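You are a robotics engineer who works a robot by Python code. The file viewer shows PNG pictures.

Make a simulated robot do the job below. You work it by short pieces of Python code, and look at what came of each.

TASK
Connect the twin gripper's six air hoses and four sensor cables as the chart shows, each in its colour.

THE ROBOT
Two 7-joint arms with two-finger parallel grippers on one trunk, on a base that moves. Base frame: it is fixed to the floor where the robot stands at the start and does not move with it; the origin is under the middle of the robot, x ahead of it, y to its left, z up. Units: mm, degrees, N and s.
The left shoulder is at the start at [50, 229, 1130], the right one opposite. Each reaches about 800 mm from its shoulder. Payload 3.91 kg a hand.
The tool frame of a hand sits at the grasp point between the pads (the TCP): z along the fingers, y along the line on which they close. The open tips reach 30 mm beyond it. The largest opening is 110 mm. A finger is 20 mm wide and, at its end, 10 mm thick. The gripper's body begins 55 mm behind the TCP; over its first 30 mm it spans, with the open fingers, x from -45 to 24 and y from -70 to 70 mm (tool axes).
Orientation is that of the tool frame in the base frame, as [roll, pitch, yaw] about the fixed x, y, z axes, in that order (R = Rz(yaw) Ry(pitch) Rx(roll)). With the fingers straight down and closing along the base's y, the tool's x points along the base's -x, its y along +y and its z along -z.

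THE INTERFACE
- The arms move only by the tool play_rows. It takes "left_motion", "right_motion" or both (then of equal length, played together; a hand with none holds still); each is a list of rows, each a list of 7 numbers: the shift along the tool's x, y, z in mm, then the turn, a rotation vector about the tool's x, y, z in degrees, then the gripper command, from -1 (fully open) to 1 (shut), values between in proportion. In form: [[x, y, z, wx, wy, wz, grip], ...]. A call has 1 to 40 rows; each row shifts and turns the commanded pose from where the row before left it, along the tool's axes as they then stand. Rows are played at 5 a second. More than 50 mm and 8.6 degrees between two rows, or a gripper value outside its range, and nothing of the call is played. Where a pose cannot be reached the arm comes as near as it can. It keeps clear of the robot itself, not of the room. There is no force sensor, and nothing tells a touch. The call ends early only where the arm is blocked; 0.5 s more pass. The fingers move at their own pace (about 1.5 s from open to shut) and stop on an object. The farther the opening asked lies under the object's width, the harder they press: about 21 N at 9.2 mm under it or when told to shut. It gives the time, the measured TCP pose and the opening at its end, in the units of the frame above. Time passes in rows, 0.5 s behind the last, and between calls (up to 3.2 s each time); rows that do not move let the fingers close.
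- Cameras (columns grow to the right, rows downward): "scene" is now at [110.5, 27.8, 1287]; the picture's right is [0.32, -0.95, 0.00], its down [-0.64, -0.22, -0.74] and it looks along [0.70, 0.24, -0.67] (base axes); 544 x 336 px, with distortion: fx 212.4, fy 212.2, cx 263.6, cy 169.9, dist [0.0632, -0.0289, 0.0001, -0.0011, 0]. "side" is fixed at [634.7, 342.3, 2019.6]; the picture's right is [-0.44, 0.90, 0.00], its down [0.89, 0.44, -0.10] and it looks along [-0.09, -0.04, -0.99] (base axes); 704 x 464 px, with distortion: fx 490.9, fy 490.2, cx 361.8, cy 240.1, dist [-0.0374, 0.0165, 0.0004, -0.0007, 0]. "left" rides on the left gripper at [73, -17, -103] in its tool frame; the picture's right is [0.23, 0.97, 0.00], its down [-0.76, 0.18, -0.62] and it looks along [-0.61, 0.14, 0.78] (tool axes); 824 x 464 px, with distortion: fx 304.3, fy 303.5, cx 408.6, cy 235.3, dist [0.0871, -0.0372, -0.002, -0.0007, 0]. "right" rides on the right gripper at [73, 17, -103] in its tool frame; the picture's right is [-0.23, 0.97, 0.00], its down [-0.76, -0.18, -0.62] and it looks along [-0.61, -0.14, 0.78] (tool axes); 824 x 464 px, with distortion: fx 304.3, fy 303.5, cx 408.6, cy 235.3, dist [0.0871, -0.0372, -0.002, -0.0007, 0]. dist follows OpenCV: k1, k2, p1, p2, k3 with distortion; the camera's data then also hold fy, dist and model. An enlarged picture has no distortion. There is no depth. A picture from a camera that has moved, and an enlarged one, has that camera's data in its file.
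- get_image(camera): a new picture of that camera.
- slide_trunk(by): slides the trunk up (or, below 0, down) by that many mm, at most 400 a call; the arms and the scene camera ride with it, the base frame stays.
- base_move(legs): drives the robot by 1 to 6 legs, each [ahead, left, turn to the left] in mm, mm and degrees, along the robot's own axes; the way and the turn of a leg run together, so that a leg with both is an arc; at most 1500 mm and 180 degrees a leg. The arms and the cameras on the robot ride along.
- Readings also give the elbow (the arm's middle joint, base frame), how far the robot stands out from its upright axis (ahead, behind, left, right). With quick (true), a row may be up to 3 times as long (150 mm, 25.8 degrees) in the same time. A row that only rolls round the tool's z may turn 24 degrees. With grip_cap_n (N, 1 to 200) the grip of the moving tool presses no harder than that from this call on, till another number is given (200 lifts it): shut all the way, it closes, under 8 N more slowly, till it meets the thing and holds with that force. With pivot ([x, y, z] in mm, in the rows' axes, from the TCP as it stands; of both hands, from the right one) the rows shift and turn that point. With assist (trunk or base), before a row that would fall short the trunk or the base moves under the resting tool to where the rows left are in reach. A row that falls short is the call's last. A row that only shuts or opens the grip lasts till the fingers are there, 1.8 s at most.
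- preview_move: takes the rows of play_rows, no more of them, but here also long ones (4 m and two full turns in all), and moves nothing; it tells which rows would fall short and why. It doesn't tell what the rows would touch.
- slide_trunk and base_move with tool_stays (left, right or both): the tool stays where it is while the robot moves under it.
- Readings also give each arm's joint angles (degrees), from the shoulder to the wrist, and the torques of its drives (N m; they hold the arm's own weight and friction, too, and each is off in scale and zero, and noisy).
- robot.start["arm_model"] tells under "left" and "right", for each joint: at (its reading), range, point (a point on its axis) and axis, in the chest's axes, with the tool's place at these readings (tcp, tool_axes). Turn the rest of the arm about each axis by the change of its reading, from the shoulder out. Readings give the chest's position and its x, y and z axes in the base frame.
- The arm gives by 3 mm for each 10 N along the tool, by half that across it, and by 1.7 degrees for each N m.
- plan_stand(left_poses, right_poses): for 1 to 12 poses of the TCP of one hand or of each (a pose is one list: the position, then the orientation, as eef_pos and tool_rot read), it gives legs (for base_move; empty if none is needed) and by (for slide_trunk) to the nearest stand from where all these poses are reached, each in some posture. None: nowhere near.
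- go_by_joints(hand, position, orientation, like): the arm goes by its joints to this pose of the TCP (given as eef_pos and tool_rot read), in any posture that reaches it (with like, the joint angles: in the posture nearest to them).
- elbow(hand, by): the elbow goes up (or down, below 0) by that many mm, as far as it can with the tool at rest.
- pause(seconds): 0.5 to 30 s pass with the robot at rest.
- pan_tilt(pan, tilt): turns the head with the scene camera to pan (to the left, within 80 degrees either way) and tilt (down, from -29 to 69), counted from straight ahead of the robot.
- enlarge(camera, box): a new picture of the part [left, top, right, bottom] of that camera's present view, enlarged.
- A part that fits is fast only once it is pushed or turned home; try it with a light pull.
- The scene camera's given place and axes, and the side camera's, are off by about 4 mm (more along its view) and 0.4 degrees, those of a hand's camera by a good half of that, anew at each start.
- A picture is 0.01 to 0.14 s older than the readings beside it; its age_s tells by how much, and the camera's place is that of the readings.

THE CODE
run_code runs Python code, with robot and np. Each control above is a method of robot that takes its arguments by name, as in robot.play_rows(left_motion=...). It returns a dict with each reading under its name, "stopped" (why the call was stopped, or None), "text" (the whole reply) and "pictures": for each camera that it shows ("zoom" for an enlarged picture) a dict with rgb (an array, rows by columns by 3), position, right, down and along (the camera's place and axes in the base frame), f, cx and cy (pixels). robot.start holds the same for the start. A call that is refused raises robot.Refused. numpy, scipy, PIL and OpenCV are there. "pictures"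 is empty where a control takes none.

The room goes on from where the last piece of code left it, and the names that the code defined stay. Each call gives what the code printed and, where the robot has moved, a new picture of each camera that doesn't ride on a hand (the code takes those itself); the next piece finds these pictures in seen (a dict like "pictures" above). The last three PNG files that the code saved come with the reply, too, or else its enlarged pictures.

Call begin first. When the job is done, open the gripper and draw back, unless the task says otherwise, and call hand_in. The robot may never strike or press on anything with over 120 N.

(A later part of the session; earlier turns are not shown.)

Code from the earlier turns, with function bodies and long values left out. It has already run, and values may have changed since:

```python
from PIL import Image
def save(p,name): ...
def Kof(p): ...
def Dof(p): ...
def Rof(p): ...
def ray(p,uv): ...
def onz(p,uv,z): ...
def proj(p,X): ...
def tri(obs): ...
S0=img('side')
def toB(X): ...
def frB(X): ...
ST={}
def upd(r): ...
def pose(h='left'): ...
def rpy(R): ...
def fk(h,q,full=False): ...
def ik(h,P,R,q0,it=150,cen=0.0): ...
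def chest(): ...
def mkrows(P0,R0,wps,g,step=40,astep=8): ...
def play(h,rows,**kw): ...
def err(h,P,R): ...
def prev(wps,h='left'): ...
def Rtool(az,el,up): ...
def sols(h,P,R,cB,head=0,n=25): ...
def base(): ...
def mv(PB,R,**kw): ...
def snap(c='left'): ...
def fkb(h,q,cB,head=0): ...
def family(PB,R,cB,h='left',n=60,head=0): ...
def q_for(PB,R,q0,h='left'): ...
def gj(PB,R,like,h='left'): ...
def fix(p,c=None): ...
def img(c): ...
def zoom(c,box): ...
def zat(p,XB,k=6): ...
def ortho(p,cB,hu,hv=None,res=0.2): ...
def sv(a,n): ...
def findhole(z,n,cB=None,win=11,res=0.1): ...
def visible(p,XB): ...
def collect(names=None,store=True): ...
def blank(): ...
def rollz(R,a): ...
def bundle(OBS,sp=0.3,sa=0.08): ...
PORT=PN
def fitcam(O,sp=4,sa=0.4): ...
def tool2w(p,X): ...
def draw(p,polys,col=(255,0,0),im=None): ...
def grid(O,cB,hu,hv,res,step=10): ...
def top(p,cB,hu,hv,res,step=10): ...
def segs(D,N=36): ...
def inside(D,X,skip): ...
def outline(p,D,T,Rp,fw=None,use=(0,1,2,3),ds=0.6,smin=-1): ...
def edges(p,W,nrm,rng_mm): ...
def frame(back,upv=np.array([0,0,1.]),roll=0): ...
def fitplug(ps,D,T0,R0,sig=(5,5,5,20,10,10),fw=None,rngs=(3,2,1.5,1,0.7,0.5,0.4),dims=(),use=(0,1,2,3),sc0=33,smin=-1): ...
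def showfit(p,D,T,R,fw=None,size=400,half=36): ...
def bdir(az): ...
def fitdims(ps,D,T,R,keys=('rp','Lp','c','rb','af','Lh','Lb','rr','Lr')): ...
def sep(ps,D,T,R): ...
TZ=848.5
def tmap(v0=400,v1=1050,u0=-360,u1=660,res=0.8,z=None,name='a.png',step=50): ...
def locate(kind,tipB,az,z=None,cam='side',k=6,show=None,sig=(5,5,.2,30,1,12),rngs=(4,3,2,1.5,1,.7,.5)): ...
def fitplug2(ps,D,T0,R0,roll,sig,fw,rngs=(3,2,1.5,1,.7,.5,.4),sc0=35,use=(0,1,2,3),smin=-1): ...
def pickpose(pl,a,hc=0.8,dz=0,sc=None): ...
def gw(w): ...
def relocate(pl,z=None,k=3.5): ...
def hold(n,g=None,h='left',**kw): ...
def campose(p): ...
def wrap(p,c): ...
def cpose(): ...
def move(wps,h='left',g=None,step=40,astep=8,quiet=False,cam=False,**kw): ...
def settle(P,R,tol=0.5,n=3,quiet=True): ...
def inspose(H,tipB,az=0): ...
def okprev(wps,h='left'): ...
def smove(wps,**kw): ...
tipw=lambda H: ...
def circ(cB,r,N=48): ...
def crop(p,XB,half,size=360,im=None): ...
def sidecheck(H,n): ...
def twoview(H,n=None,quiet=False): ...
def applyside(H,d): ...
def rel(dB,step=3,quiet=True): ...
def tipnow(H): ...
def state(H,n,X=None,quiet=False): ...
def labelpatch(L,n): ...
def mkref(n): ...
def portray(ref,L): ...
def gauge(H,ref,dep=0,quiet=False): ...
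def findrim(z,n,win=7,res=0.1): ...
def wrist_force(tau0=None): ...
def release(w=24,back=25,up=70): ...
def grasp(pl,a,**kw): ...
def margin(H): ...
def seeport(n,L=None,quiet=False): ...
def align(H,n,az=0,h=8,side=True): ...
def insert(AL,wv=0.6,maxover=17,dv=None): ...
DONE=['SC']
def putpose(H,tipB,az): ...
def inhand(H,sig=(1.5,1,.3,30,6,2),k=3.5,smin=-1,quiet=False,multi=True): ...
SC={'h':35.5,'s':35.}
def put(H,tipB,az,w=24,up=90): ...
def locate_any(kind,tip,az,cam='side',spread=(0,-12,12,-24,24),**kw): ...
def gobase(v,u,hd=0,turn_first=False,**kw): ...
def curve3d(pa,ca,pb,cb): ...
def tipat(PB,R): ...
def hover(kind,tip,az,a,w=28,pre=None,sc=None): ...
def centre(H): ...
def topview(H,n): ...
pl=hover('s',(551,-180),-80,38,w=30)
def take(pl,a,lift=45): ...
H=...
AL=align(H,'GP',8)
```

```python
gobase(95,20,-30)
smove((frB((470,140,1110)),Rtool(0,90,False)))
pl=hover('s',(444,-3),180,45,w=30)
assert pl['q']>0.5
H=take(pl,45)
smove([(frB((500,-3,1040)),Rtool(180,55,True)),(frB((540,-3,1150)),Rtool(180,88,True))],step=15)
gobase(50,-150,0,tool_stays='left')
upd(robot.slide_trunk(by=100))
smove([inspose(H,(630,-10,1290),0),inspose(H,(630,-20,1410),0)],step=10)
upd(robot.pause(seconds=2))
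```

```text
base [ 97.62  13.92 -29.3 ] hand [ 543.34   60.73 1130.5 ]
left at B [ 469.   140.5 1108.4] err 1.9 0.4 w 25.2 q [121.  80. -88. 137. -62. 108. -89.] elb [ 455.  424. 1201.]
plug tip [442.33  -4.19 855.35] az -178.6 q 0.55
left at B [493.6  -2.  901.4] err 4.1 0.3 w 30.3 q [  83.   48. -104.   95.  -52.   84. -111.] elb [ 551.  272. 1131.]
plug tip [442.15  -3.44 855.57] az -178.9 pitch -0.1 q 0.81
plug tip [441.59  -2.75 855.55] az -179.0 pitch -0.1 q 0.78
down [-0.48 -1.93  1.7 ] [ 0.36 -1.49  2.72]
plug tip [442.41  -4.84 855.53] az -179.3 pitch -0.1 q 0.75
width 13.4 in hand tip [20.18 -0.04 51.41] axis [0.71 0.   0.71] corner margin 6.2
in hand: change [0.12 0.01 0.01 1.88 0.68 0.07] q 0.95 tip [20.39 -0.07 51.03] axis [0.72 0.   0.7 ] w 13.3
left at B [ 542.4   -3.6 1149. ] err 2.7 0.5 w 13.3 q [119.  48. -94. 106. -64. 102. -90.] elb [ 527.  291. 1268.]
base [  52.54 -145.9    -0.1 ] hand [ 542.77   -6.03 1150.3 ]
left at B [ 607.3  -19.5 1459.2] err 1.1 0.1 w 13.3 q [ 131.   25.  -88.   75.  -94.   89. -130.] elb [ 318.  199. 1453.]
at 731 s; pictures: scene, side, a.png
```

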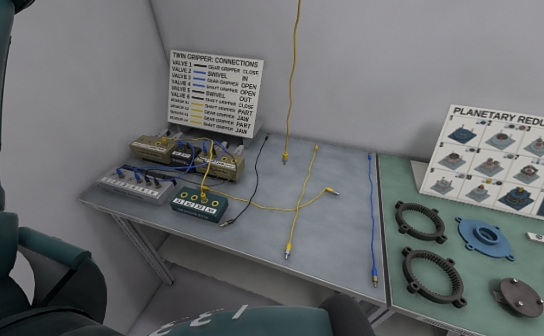

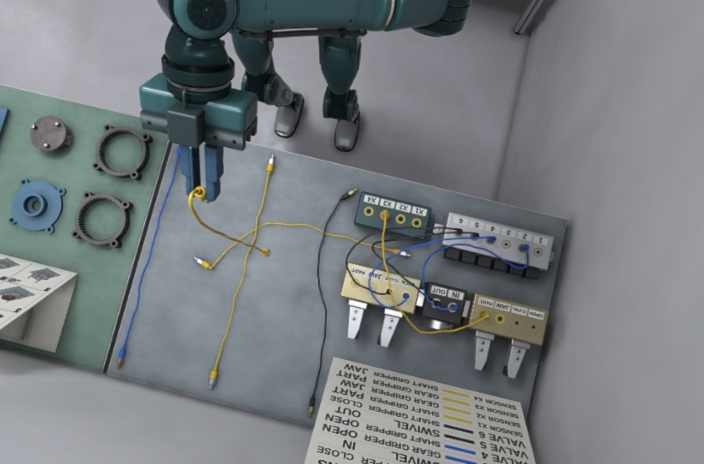

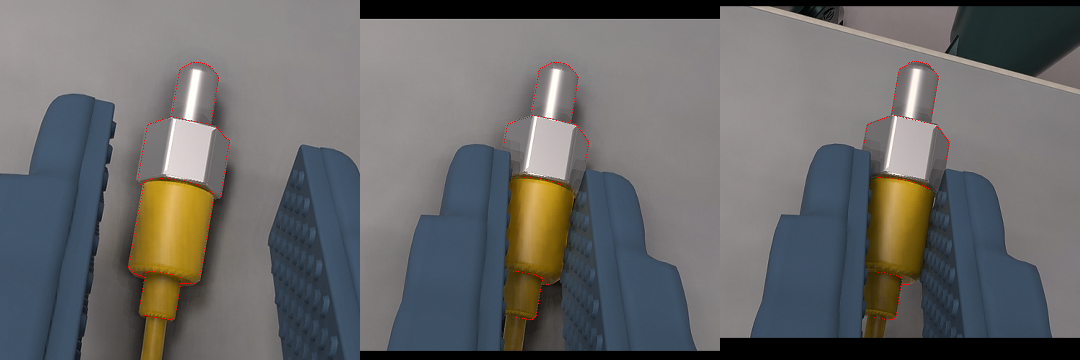

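```python
S=img('side');C=img('scene');X,e=tri([(S,(267.5,252.5)),(C,(284.5,166))]);print(toB(X),e)
off=toB(X)-tipw(H);print(off)
tgt=np.array([535,-200,TZ+25])-off
smove([inspose(H,tgt+[0,0,60],0),inspose(H,tgt,0)],step=8)
upd(robot.pause(seconds=3));t=tipw(H)
smove([inspose(H,t+[0,10,-40],0),inspose(H,t+[0,90,-90],0),inspose(H,(520,60,1130),0)],step=10)
upd(robot.slide_trunk(by=-100,tool_stays='left'))
gobase(25,-110,0,tool_stays='left')
smove([inspose(H,(490,200,1040),5),inspose(H,PORT['X2']+[-20,5,70],5),inspose(H,PORT['X2']+[0,0,22],5)],step=12)
AL=align(H,'X2',5)
tmap(400,800,-300,400,0.8,name='b.png')
```

```text
[664.62 -19.67 971.74] [2.9771698535432436, 2.977169853543199]
[  34.98    0.17 -437.27]
left at B [ 477.2 -201.  1361.2] err 1.1 0.1 w 13.3 q [132.   7. -88.  96. -94.  92. -90.] elb [ 329.   98. 1473.]
left at B [ 497.4   61.5 1181.8] err 2.2 0.1 w 13.3 q [ 118.   60. -109.  136. -122.   74.  -98.] elb [ 258.  342. 1340.]
base [  22.78 -107.52   -0.2 ] hand [ 497.37   61.43 1180.8 ]
left at B [495.4 241.3 960.6] err 0.8 0.2 w 13.3 q [ 101.   81. -118.  126. -143.   52. -108.] elb [ 145.  426. 1172.]
in hand: change [-0.22 -0.02  0.04 -0.48 -0.81 -0.12] q 0.90 tip [20.23 -0.01 51.5 ] axis [0.71 0.   0.71] w 13.3
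port X2 seen off by [0.61 0.36 1.27] score 0.64
tip rel (hand cam) [1.94 1.49 6.99] margin 6.2
top view: tip rel [1.05 1.05 8.26] vs kinematics [-1.5 -0.8  0. ] q 0.94
at 761 s; pictures: scene, side, a.png, b.png
```

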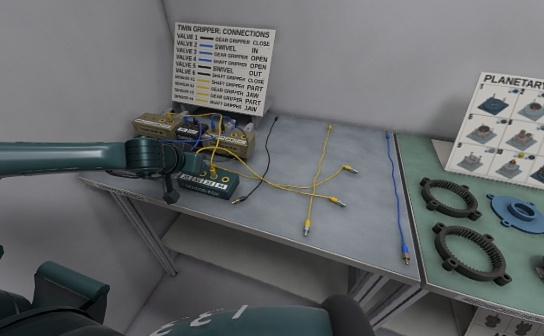

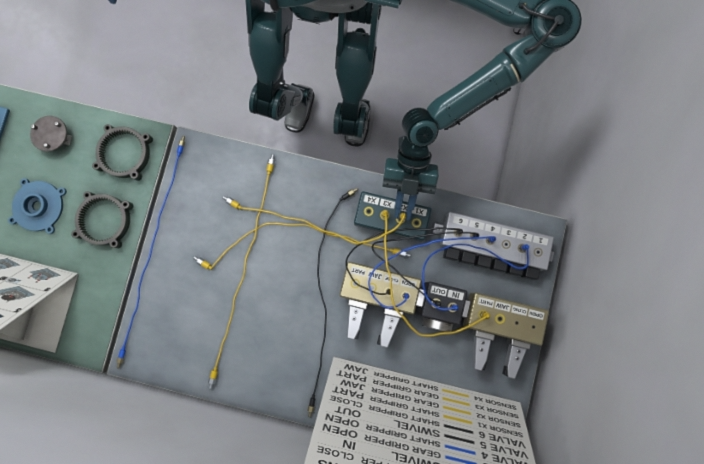

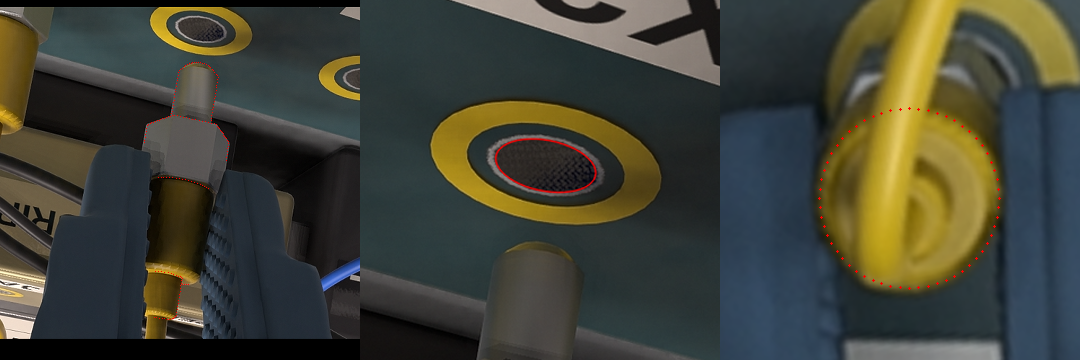

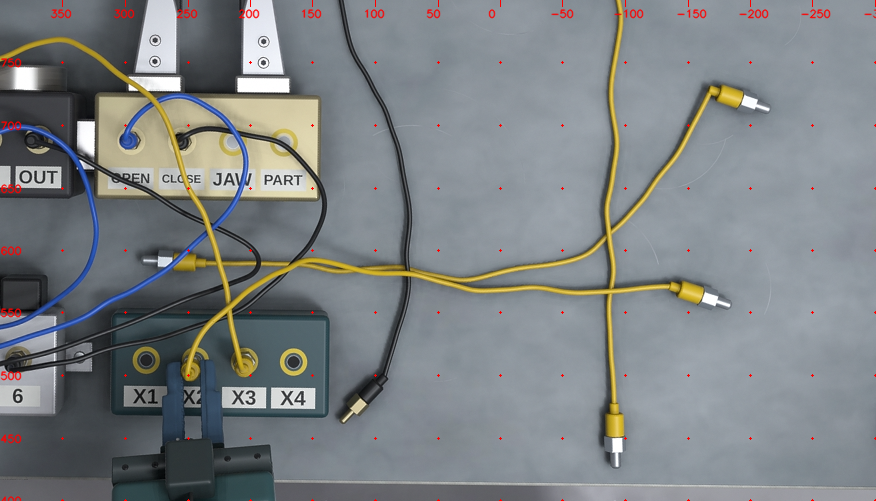

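```python
if insert(AL,wv=0.5):
    release(w=25);DONE.append('X2');Image.open('a.png').save('c.png')
    smove([(frB((430,200,1100)),Rtool(5,65,False)),(frB((430,20,1110)),Rtool(-90,90,True))])
    pl=hover('s',(556,-185),-110,37,w=30)
    if pl['q']>0.5: H=take(pl,37)
```

```text
depth -3.7 hole-axis [-0.02  0.1  -0.  ] match 0.97 tilt [-0.61 -0.1 ] slip [-0.04 -0.03  0.29  0.02] q 0.89 w 13.3
cmd,depth,slip,pitch [(0.3, 0.2, 0.0, -0.1), (4.3, 2.6, -0.0, -0.6), (8.3, 5.0, 0.0, -0.6), (11.3, 7.9, 0.0, -0.7), (14.3, 8.7, 0.0, -0.6), (17.3, 9.5, 0.0, -0.6), (20.3, 10.5, 0.0, -0.4), (23.3, 14.2, -0.0, 0.2)] tau [-0.65, -2.6, 0.65, 2.12, 1.4, -1.0, 0.07]
depth 14.3 hole-axis [-0.02  0.09  0.  ] match 0.96 tilt [-0.27 -0.28] slip [-0.04  0.03  0.03 -0.09] q 0.79 w 13.3
pull tau [8.81, -0.5, 8.37, 2.41, -0.55, -0.58, -0.01]
SEATED X2
left at B [ 431.5   22.7 1112.4] err 3.9 0.4 w 24.9 q [ 119.   38. -100.  107.  -66.   91.  -22.] elb [ 300.  294. 1288.]
plug tip [ 555.88 -184.1   855.22] az -108.3 q 0.49
left at B [ 569.2 -134.1  892.6] err 3.7 0.4 w 30.0 q [ 71.  12. -82.  47. -52.  70. -88.] elb [ 364.  160. 1067.]
plug tip [ 556.57 -182.55  855.58] az -108.0 pitch -0.1 q 0.81
plug tip [ 555.83 -183.18  855.83] az -108.0 pitch 0.4 q 0.90
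down [3.25 1.14 2.05] [1.58 0.31 1.54]
plug tip [ 555.58 -184.61  855.62] az -109.3 pitch 0.1 q 0.73
width 13.4 in hand tip [16.03  0.53 54.62] axis [0.6  0.02 0.8 ] corner margin 6.0
in hand: change [ 0.15 -0.01  0.02  0.07  0.56  0.14] q 0.73 tip [16.23  0.44 54.28] axis [0.61 0.01 0.79] w 13.2
at 784 s; pictures: scene, side, c.png, a.png
```

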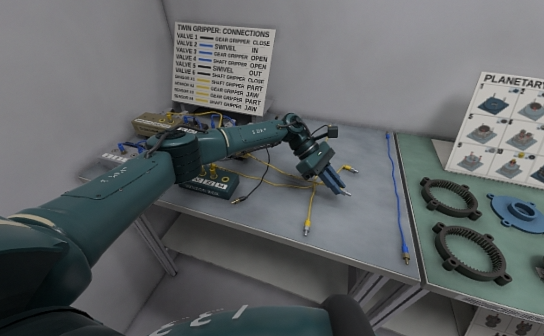

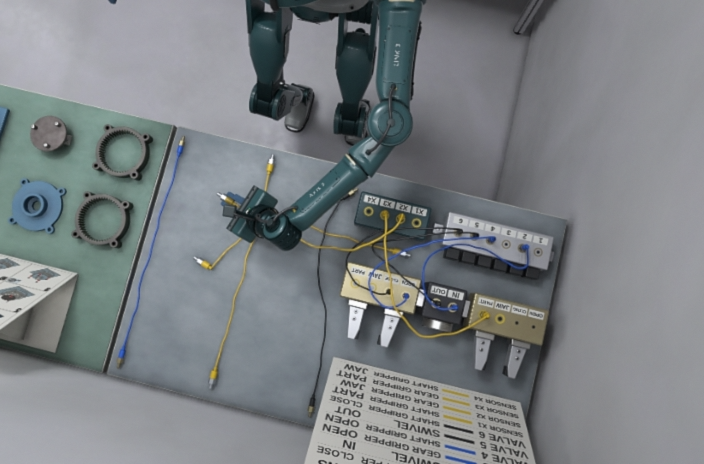

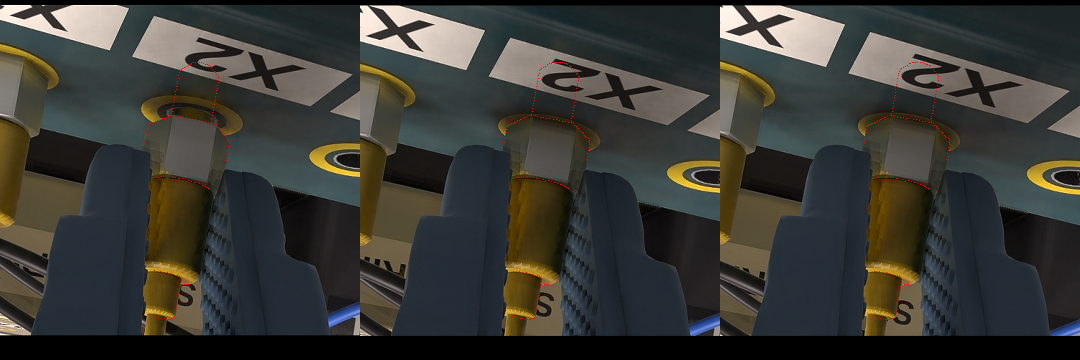

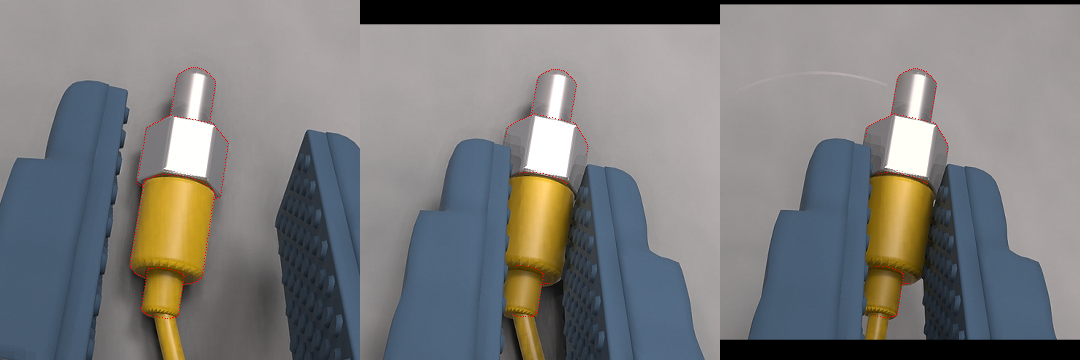

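```python
smove([(frB((555,-50,1050)),Rtool(-100,65,True)),(frB((550,100,1190)),Rtool(50,85,False)),inspose(H,(560,220,1190),10)],step=20)
gobase(65,-25,0)
smove([inspose(H,(650,460,1090),12),inspose(H,PORT['GJ']+[0,0,60],12),inspose(H,PORT['GJ']+[0,0,22],12)],step=15)
AL=align(H,'GJ',12)
tmap(420,800,50,640,0.8,name='b.png')
```

```text
left at B [ 539.   212.5 1245.2] err 5.0 0.6 w 13.2 q [ 126.   59.  -95.  100.  -96.   89. -130.] elb [ 221.  373. 1272.]
base [ 67.53 -28.19  -0.3 ] hand [ 581.3   294.78 1244.2 ]
left at B [ 671.8  500.2 1004.8] err 1.8 0.2 w 13.2 q [  96.   66. -102.   71.  -98.   49. -159.] elb [ 259.  482. 1182.]
in hand: change [ 0.35 -0.01  0.03 -0.94  2.08  0.48] q 0.77 tip [17.04  0.13 53.19] axis [0.64 0.01 0.77] w 13.2
port GJ seen off by [ 0.49 -0.9   0.25] score 0.70
tip rel (hand cam) [-2.74 -0.5   9.02] margin 6.1
top view: tip rel [-1.86 -0.51  9.28] vs kinematics [0.4 0.9 0. ] q 0.88
at 799 s; pictures: scene, side, a.png, b.png
```

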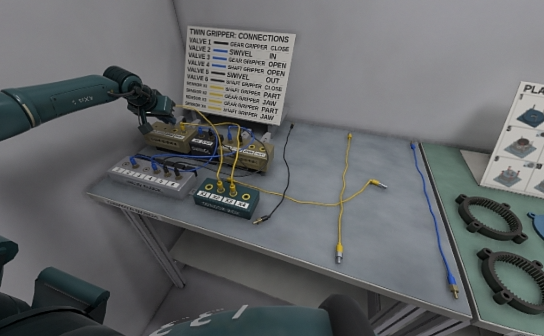

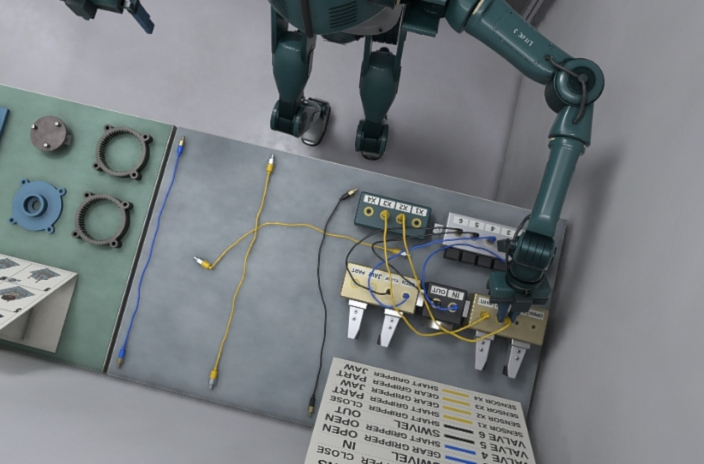

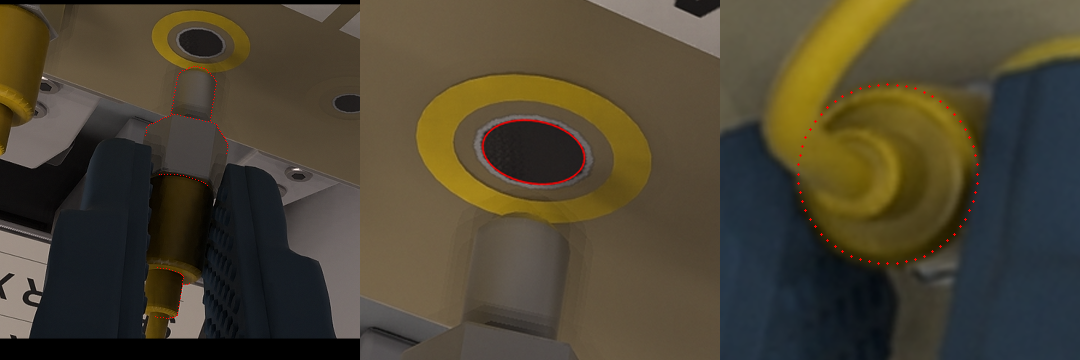

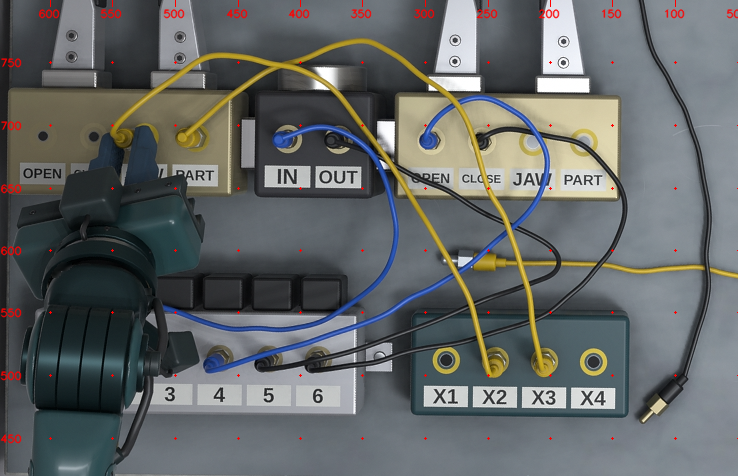

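```python
if insert(AL,dv=1.0):
    release(w=25);DONE.append('GJ')
    smove([(frB((540,420,1150)),Rtool(10,70,False)),(frB((430,240,1140)),Rtool(0,85,False))])
    tmap(400,1050,-350,640,0.9,name='b.png')
```

```text
depth -3.2 hole-axis [ 0.03 -0.1   0.  ] match 0.97 tilt [1.36 0.74] slip [ 0.01  0.03 -0.59 -0.01] q 0.80 w 13.2
cmd,depth,slip,pitch [(0.8, 1.3, 0.2, 1.4), (4.8, 4.1, 0.1, 1.3), (8.8, 6.8, 0.1, 1.2), (11.8, 8.3, 0.1, 1.3), (14.8, 9.0, 0.1, 1.4), (17.8, 10.2, 0.1, 1.2), (20.8, 13.9, 0.4, 0.2)] tau [5.22, -1.88, 3.59, -0.03, 0.36, 0.19, 0.02]
depth 13.6 hole-axis [ 0.06 -0.19  0.  ] match 0.96 tilt [1.75 0.85] slip [ 0.44  0.11  0.29 -0.09] q 0.79 w 13.2
pull tau [14.37, -0.78, 9.24, -1.32, -0.32, -1.21, -0.05]
SEATED GJ
left at B [ 429.6  240.3 1141.2] err 1.3 0.3 w 25.1 q [ 120.   65.  -91.  120.  -70.  104. -122.] elb [ 249.  473. 1238.]
at 814 s; pictures: scene, side, a.png, b.png
```

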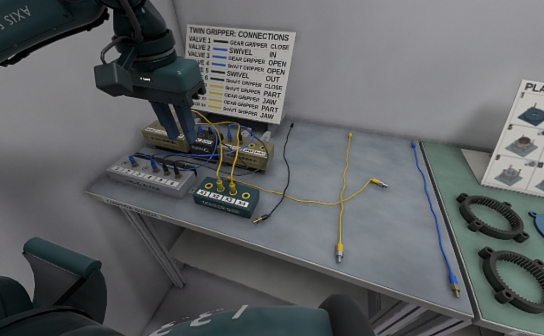

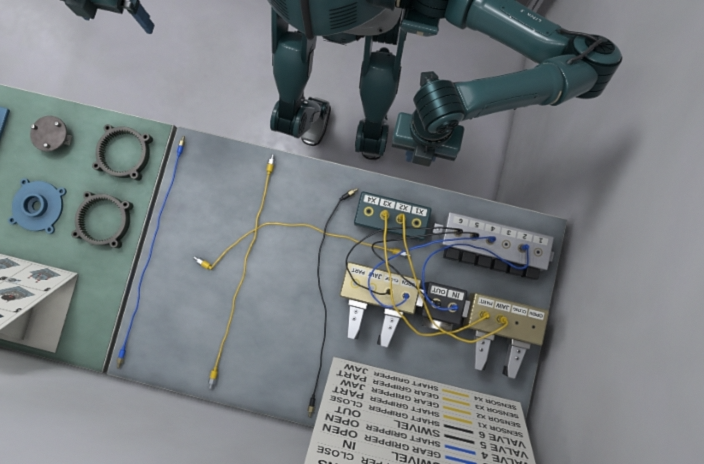

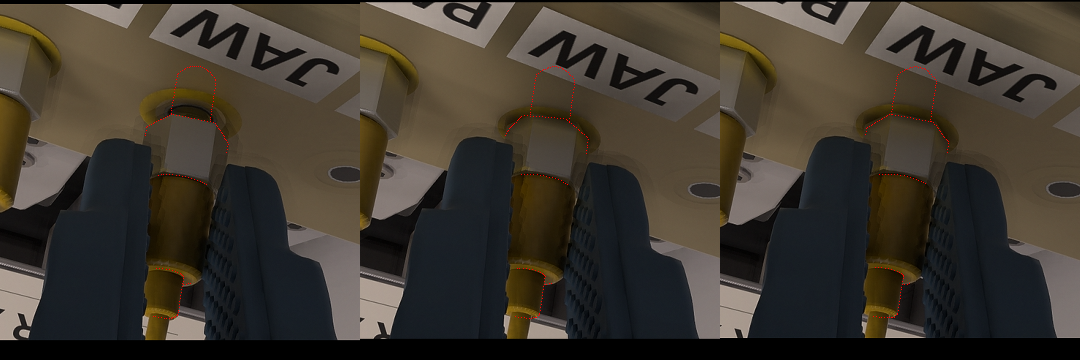

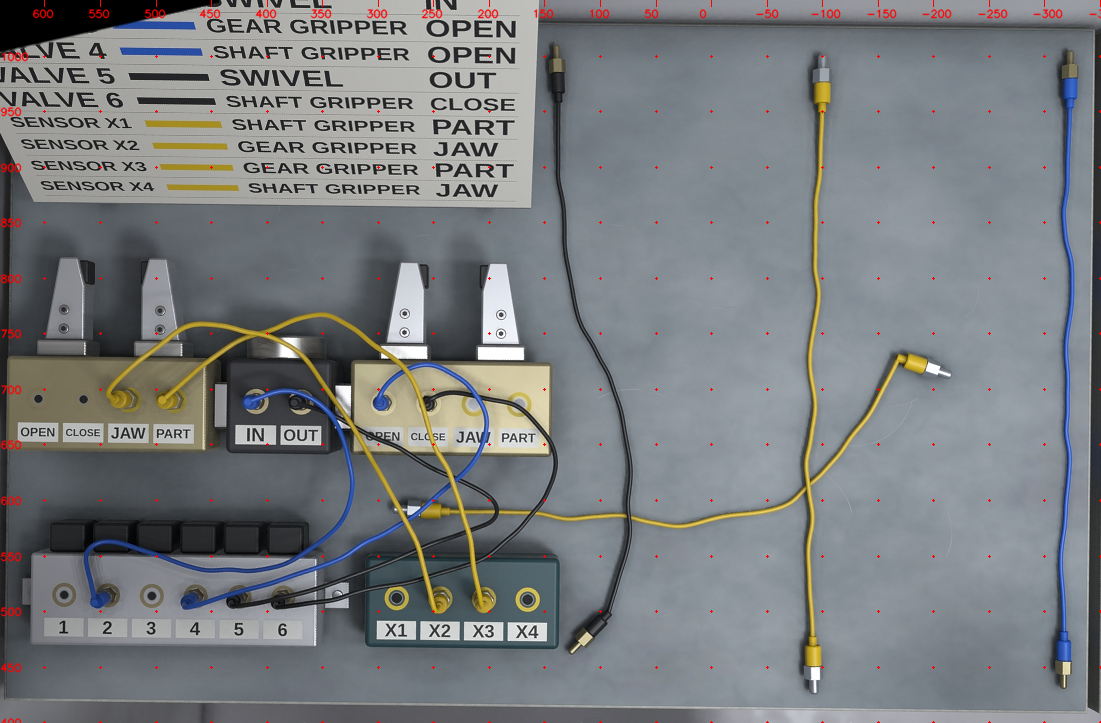

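```python
gobase(95,60,-30)
smove((frB((470,230,1130)),Rtool(0,90,False)))
pl=hover('h',(461,125),138,46,w=26)
assert pl['q']>0.5
H=take(pl,46)
smove([(frB((510,60,1030)),Rtool(160,55,True)),(frB((550,30,1150)),Rtool(180,88,True))],step=15)
gobase(50,-120,0,tool_stays='left')
upd(robot.slide_trunk(by=100))
smove([inspose(H,(640,30,1290),0),inspose(H,(630,20,1410),0)],step=10)
upd(robot.pause(seconds=2))
```

```text
base [ 91.57  65.7  -30.  ] hand [ 541.68  111.07 1142.  ]
left at B [ 469.5  229.1 1130.4] err 1.1 0.2 w 25.1 q [124.  89. -85. 135. -60. 116. -96.] elb [ 427.  491. 1182.]
plug tip [462.38 127.92 854.58] az 136.1 q 0.76
left at B [499.4  95.1 898. ] err 1.4 0.2 w 25.1 q [  92.   41. -115.   98.  -63.  100. -141.] elb [ 559.  274. 1158.]
plug tip [462.22 130.54 854.76] az 135.6 pitch 0.1 q 0.81
plug tip [461.88 129.86 854.92] az 135.5 pitch 0.2 q 0.87
down [ 1.84 -1.76  1.61] [ 1.67 -1.72  1.59]
plug tip [462.55 131.56 854.88] az 134.4 pitch 0.2 q 0.69
width 11.1 in hand tip [20.29  0.59 53.07] axis [0.73 0.02 0.69] corner margin 4.1
in hand: change [-0.07  0.14  0.01 -4.82  1.13  0.54] q 0.76 tip [20.82  0.4  52.61] axis [0.74 0.01 0.67] w 11.1
left at B [ 549.2   28.9 1151.7] err 2.2 0.3 w 11.1 q [ 126.   46. -103.  103.  -61.   98.  -93.] elb [ 519.  324. 1292.]
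base [  50.96 -124.36   -0.2 ] hand [ 551.02   31.48 1150.6 ]
left at B [ 605.5   17.9 1462.5] err 2.8 0.4 w 11.0 q [ 136.   28.  -96.   78.  -89.   82. -130.] elb [ 298.  237. 1464.]
at 848 s; pictures: scene, side, a.png
```

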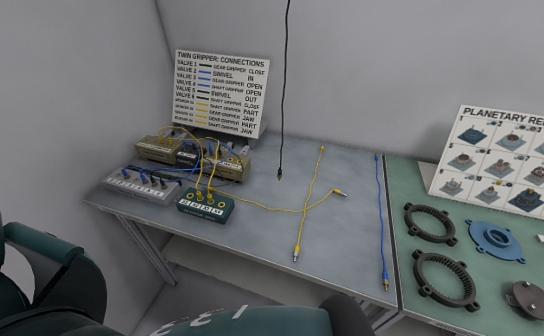

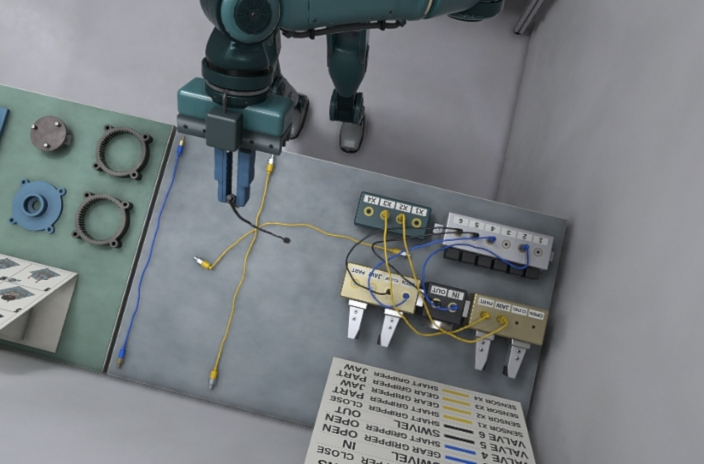

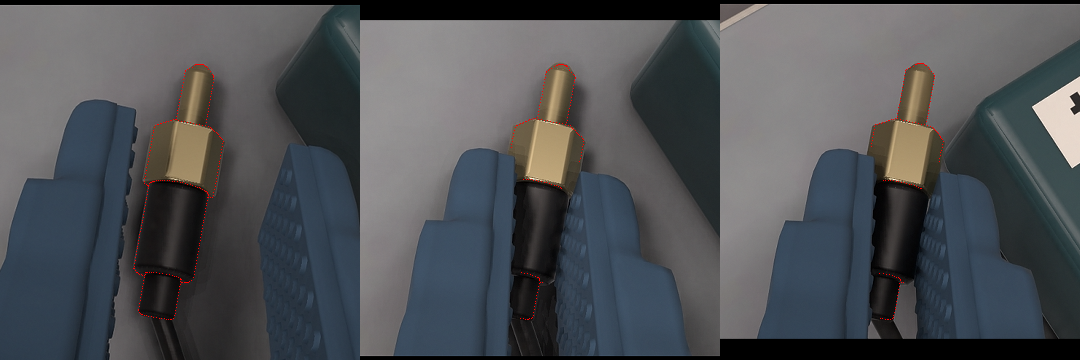

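```python
S=img('side');C=img('scene');X,e=tri([(S,(287,240.5)),(C,(279,181))]);print(toB(X),e)
off=toB(X)-tipw(H);print(off)
gobase(-10,-120,0)
tgt=np.array([475,-10,TZ+25])-off
smove([inspose(H,tgt+[0,0,60],0),inspose(H,tgt,0)],step=8)
upd(robot.pause(seconds=3));t=tipw(H)
smove([inspose(H,t+[0,10,-40],0),inspose(H,t+[-10,90,-90],0),inspose(H,(440,250,1150),5)],step=10)
upd(robot.slide_trunk(by=-100,tool_stays='left'))
gobase(-10,-30,0,tool_stays='left')
smove([inspose(H,(430,430,1080),10)],step=10)
tmap(380,600,-100,450,0.7,name='b.png')
```

```text
[627.47   9.22 934.76] [3.7662899893652653, 3.7662899893651276]
[  -2.9    -8.63 -477.18]
base [ -12.32 -116.9    -0.1 ] hand [ 545.57   21.47 1461.8 ]
left at B [ 452.6   -0.2 1403.1] err 1.9 0.2 w 10.9 q [ 140.   36.  -96.  106.  -90.   85. -109.] elb [ 214.  277. 1457.]
left at B [ 417.3  248.4 1200.4] err 2.2 0.5 w 10.9 q [ 123.   93. -107.  134. -114.   70. -130.] elb [  49.  422. 1257.]
base [ -7.35 -33.71  -0.2 ] hand [ 416.42  249.29 1199.4 ]
left at B [ 407.2  426.2 1130.6] err 1.7 0.2 w 10.9 q [ 136.  102. -110.  125. -109.   76. -146.] elb [  16.  502. 1128.]
at 879 s; pictures: scene, side, b.png
```

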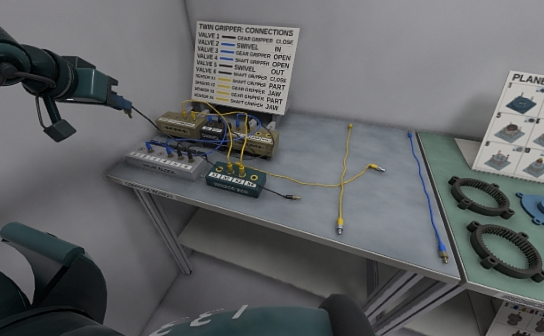

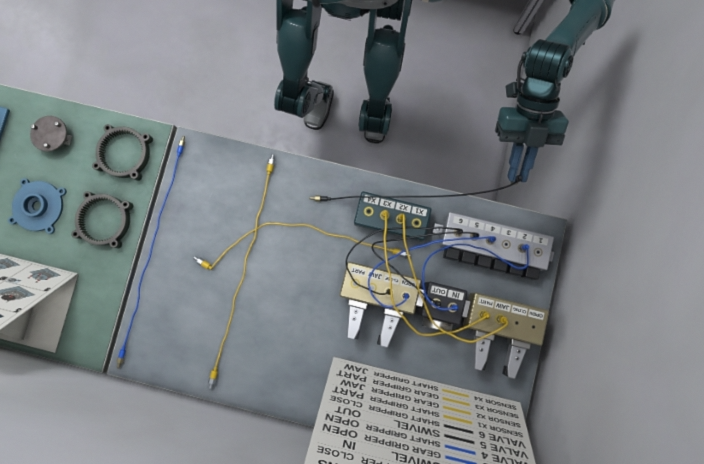

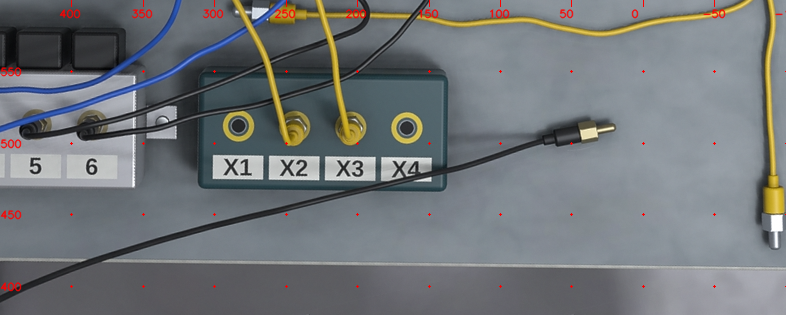

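```python
print(ST['stands out'])
Z=zoom('side',[440,0,640,132]);save(Z,'a.png')
for z in(0,400,800): print(z,toB(onz(S0,(522,22),z)).round())
robot.pan_tilt(pan=80,tilt=35);save(img('scene'),'b.png');robot.pan_tilt(pan=-80,tilt=35);save(img('scene'),'c.png');upd(robot.pan_tilt(pan=18.9,tilt=42.4))
```

```text
[442.0, 295.0, 597.0, 593.0]
0 [-596.  606.    0.]
400 [-340.  523.  400.]
800 [-84. 440. 800.]
at 886 s; pictures: scene, side, a.png, b.png, c.png
```

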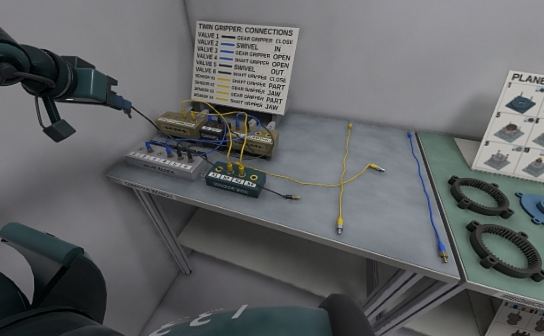

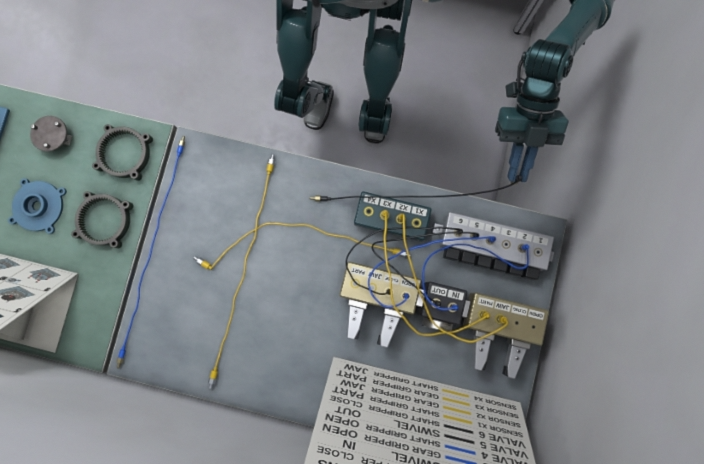

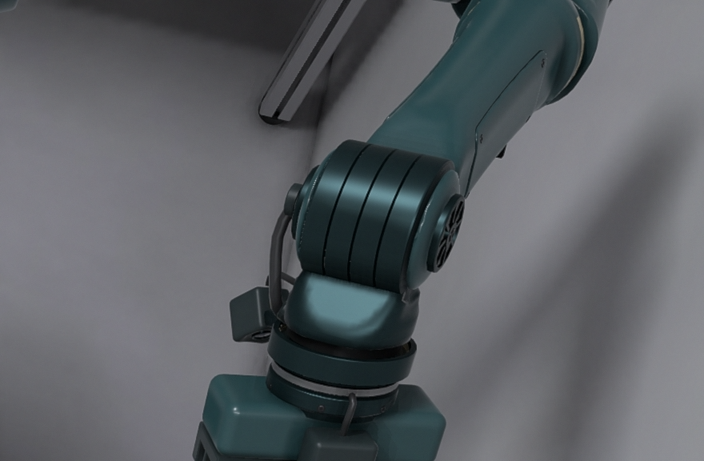

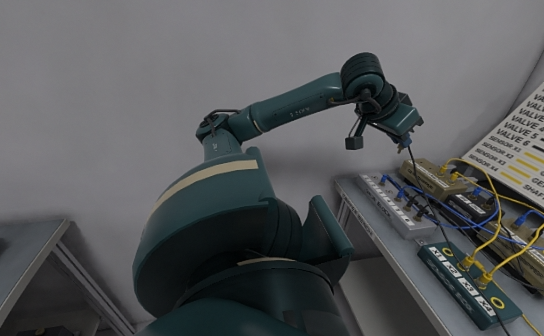

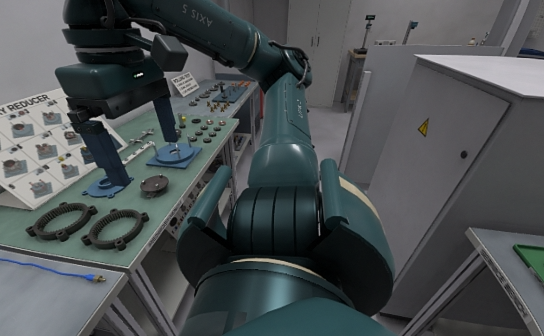

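```python
Rv=Rtool(10,85,False)
smove([(frB((370,420,1120)),Rtool(10,70,False)),(frB((270,400,1100)),Rv),(frB((255,450,1080)),Rv)],step=8)
tmap(380,600,-100,450,0.7,name='b.png')
```

```text
left at B [ 254.3  448.8 1078.2] err 2.3 0.2 w 10.9 q [ 117.  108.  -89.  122.  -85.  113. -156.] elb [ -26.  498. 1131.]
at 891 s; pictures: scene, side, b.png
```

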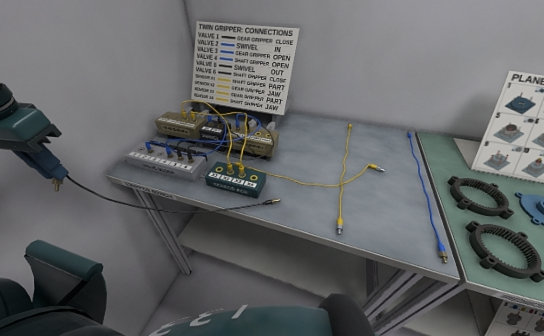

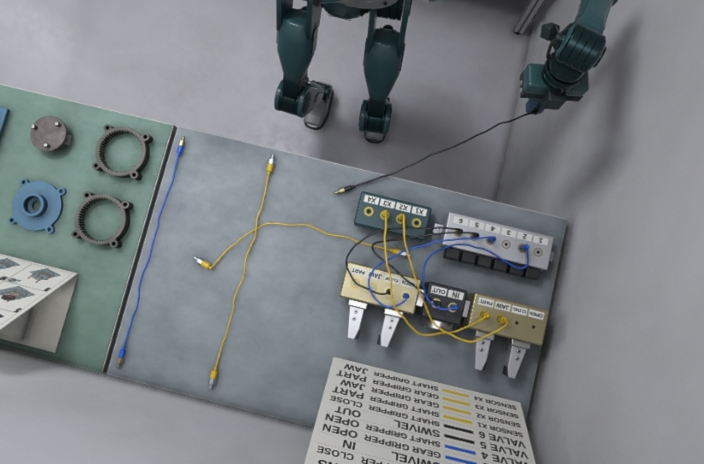

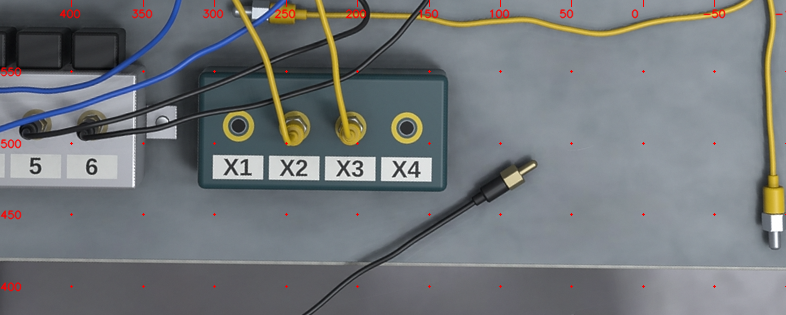

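```python
smove([(frB((350,500,1080)),Rtool(10,70,False)),(frB((385,540,1100)),Rtool(15,60,False)),(frB((400,540,1170)),Rtool(15,55,False))],step=8)
tmap(380,600,0,550,0.7,name='b.png')
```

```text
left at B [ 400.6  539.8 1173.5] err 3.6 0.1 w 10.9 q [ 112.   94.  -79.   97.  -98.   89. -164.] elb [  41.  509. 1164.]
at 898 s; pictures: scene, side, b.png
```

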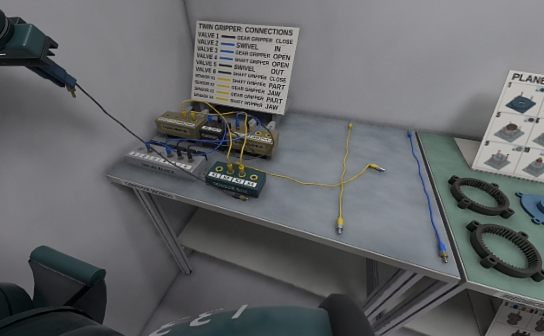

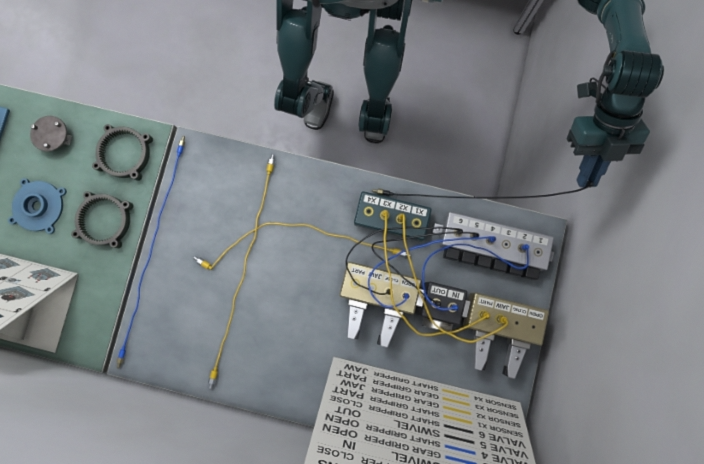

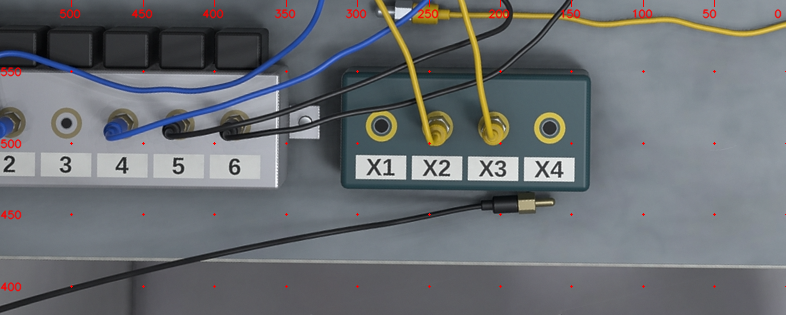

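```python
smove([(frB((330,500,1130)),Rtool(20,60,False)),(frB((262,515,1150)),Rtool(25,68,False))],step=6)
tmap(380,600,0,550,0.7,name='b.png')
```

```text
left at B [ 261.8  515.6 1148.6] err 1.5 0.2 w 10.9 q [ 108.  110.  -69.  115.  -91.  107. -153.] elb [ -42.  497. 1146.]
at 905 s; pictures: scene, side, b.png
```

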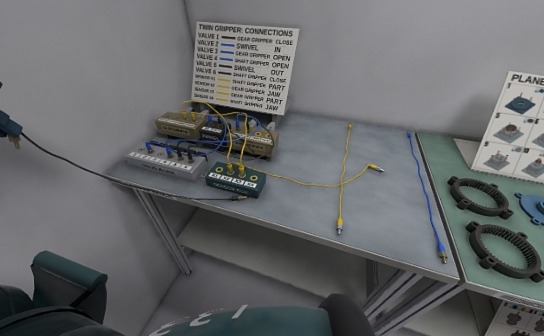

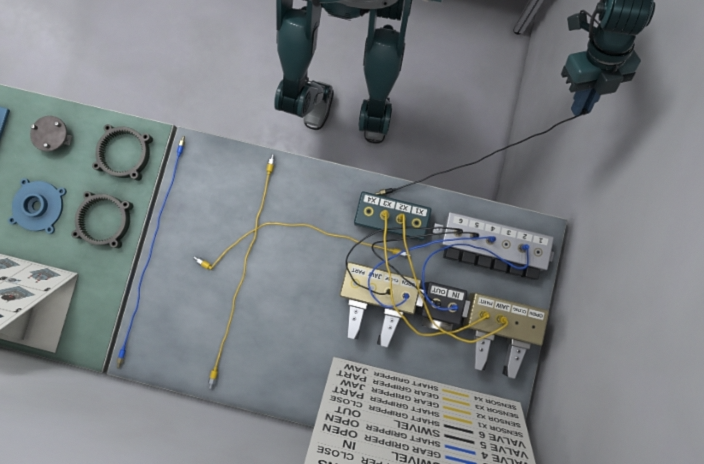

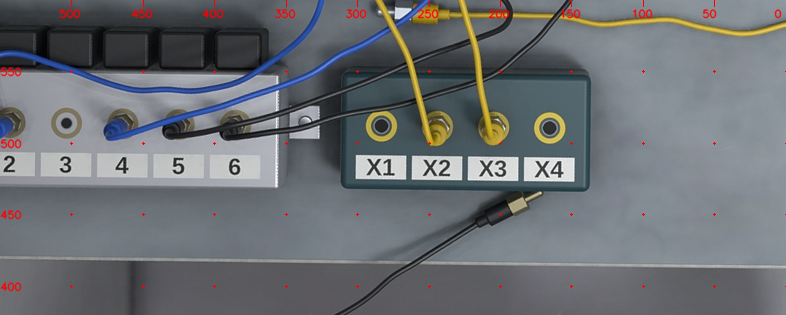

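```python
P,R=pose();smove([(P+frB([-6,8,14]),R)],step=4)
S=img('side');a=top(zat(S,(445,220,855),6),(445,220,TZ+6),70,40,0.3)
smove([(frB((350,510,1080)),Rtool(20,55,False)),inspose(H,(470,545,990),18),inspose(H,PORT['V1']+[0,0,45],18)],step=10)
S=img('side');b=top(zat(S,(445,220,855),6),(445,220,TZ+6),70,40,0.3);sv(np.hstack([a,b]),'c.png')
tmap(330,600,50,640,0.8,name='b.png')
```

```text
left at B [ 256.1  522.7 1164. ] err 1.7 0.4 w 10.9 q [ 100.  112.  -62.  113.  -89.  106. -155.] elb [ -51.  495. 1160.]
left at B [497.3 561.8 988.2] err 1.4 0.1 w 10.9 q [  86.   90.  -94.   92. -114.   38. -147.] elb [  64.  509. 1160.]
at 913 s; pictures: scene, side, c.png, b.png
```

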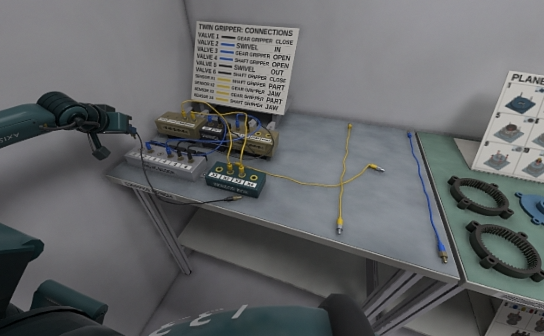

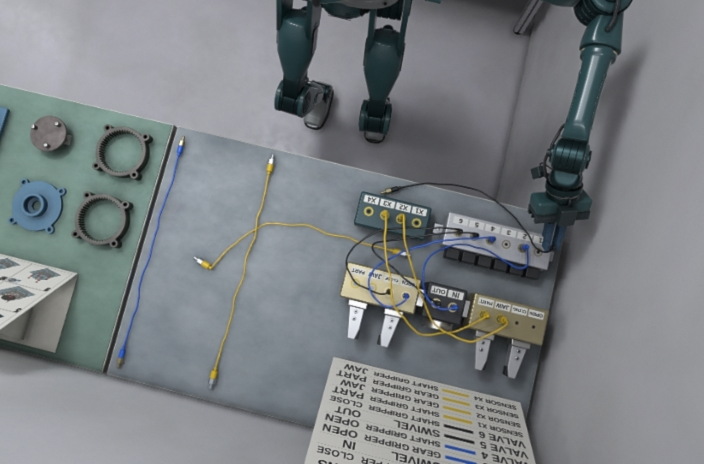

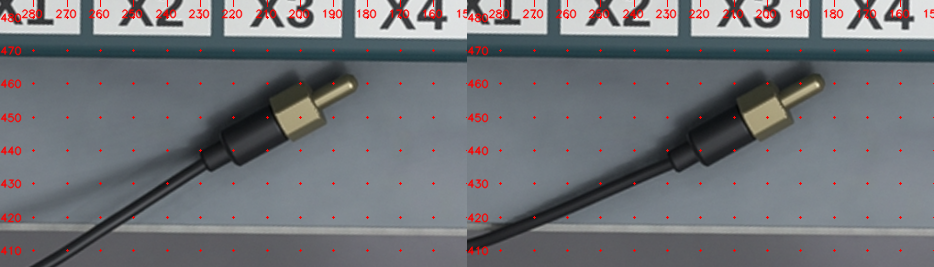

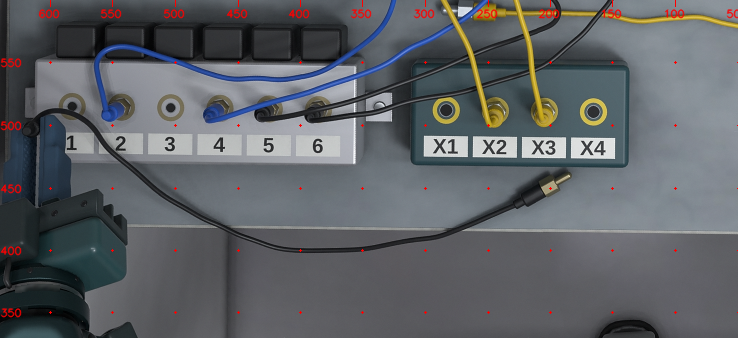

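```python
smove(inspose(H,PORT['V1']+[0,0,22],18),step=10)
AL=align(H,'V1',18)
C=img('scene');save(zat(C,(480,480,930),4),'b.png')
```

```text
left at B [496.8 562.6 966.1] err 1.5 0.1 w 10.9 q [  83.   89.  -96.   91. -116.   34. -144.] elb [  70.  504. 1162.]
in hand: change [0.09 0.09 0.01 0.55 0.51 1.29] q 0.81 tip [20.96 -0.3  52.3 ] axis [ 0.74 -0.01  0.67] w 10.9
port V1 seen off by [0.16 0.24 0.49] score 0.61
tip rel (hand cam) [-0.72 -0.46  6.67] margin 4.0
top view: tip rel [-1.86 -0.72  7.16] vs kinematics [-1.3 -0.5  0. ] q 0.81
at 915 s; pictures: scene, side, a.png, b.png
```

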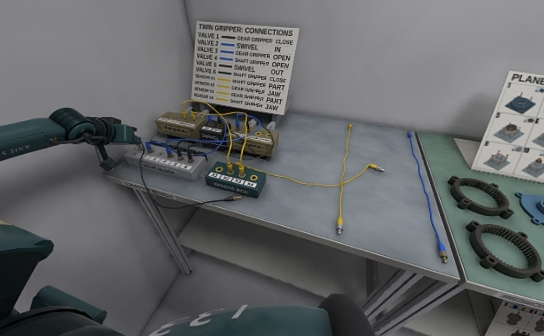

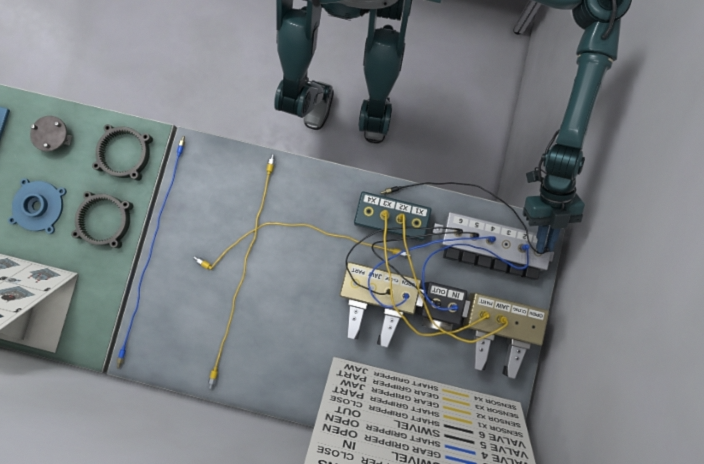

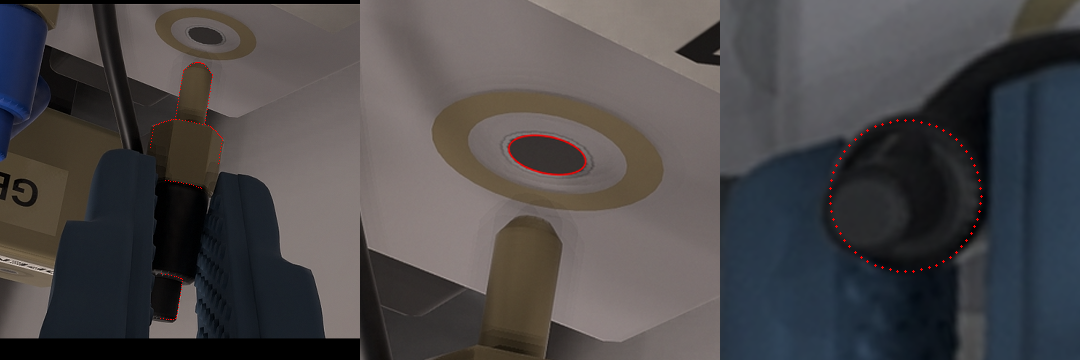

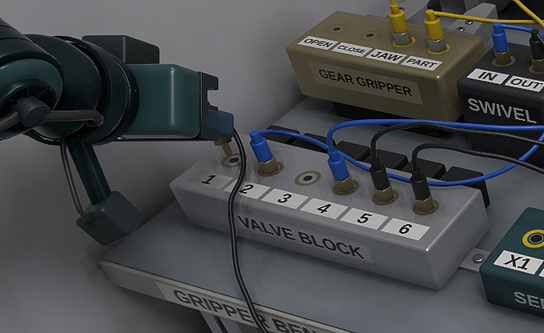

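```python
if insert(AL,wv=0.5):
    release(w=22);DONE.append('V1')
    smove([(frB((420,480,1090)),Rtool(15,60,False)),(frB((330,330,1120)),Rtool(10,85,False))])
    tmap(330,760,50,640,0.8,name='b.png')
```

```text
depth -5.7 hole-axis [-0.18  0.4  -0.01] match 0.99 tilt [-0.06  1.78] slip [-0.03 -0.01 -0.16 -0.06] q 0.83 w 10.9
cmd,depth,slip,pitch [(-1.7, -1.6, -0.0, 0.3), (2.3, 2.3, -0.0, -0.4), (6.3, 4.4, -0.0, -0.3), (10.3, 7.9, 0.0, 0.0), (13.3, 8.3, 0.0, 0.1), (16.3, 9.6, 0.0, 0.0), (19.3, 13.4, 0.1, 0.7)] tau [1.81, 0.92, 3.25, 0.04, 0.36, 0.32, -0.04]
depth 14.0 hole-axis [ 0.22 -0.5   0.01] match 0.84 tilt [0.36 0.79] slip [ 0.27  0.11 -0.11 -0.85] q 0.87 w 10.9
pull tau [8.96, 2.49, 9.71, 0.05, -0.16, -1.12, -0.03]
SEATED V1
left at B [ 329.2  330.8 1117.4] err 2.8 0.8 w 21.9 q [  94.   82.  -64.  123.  -78.  112. -127.] elb [ 104.  505. 1176.]
at 930 s; pictures: scene, side, a.png, b.png
```

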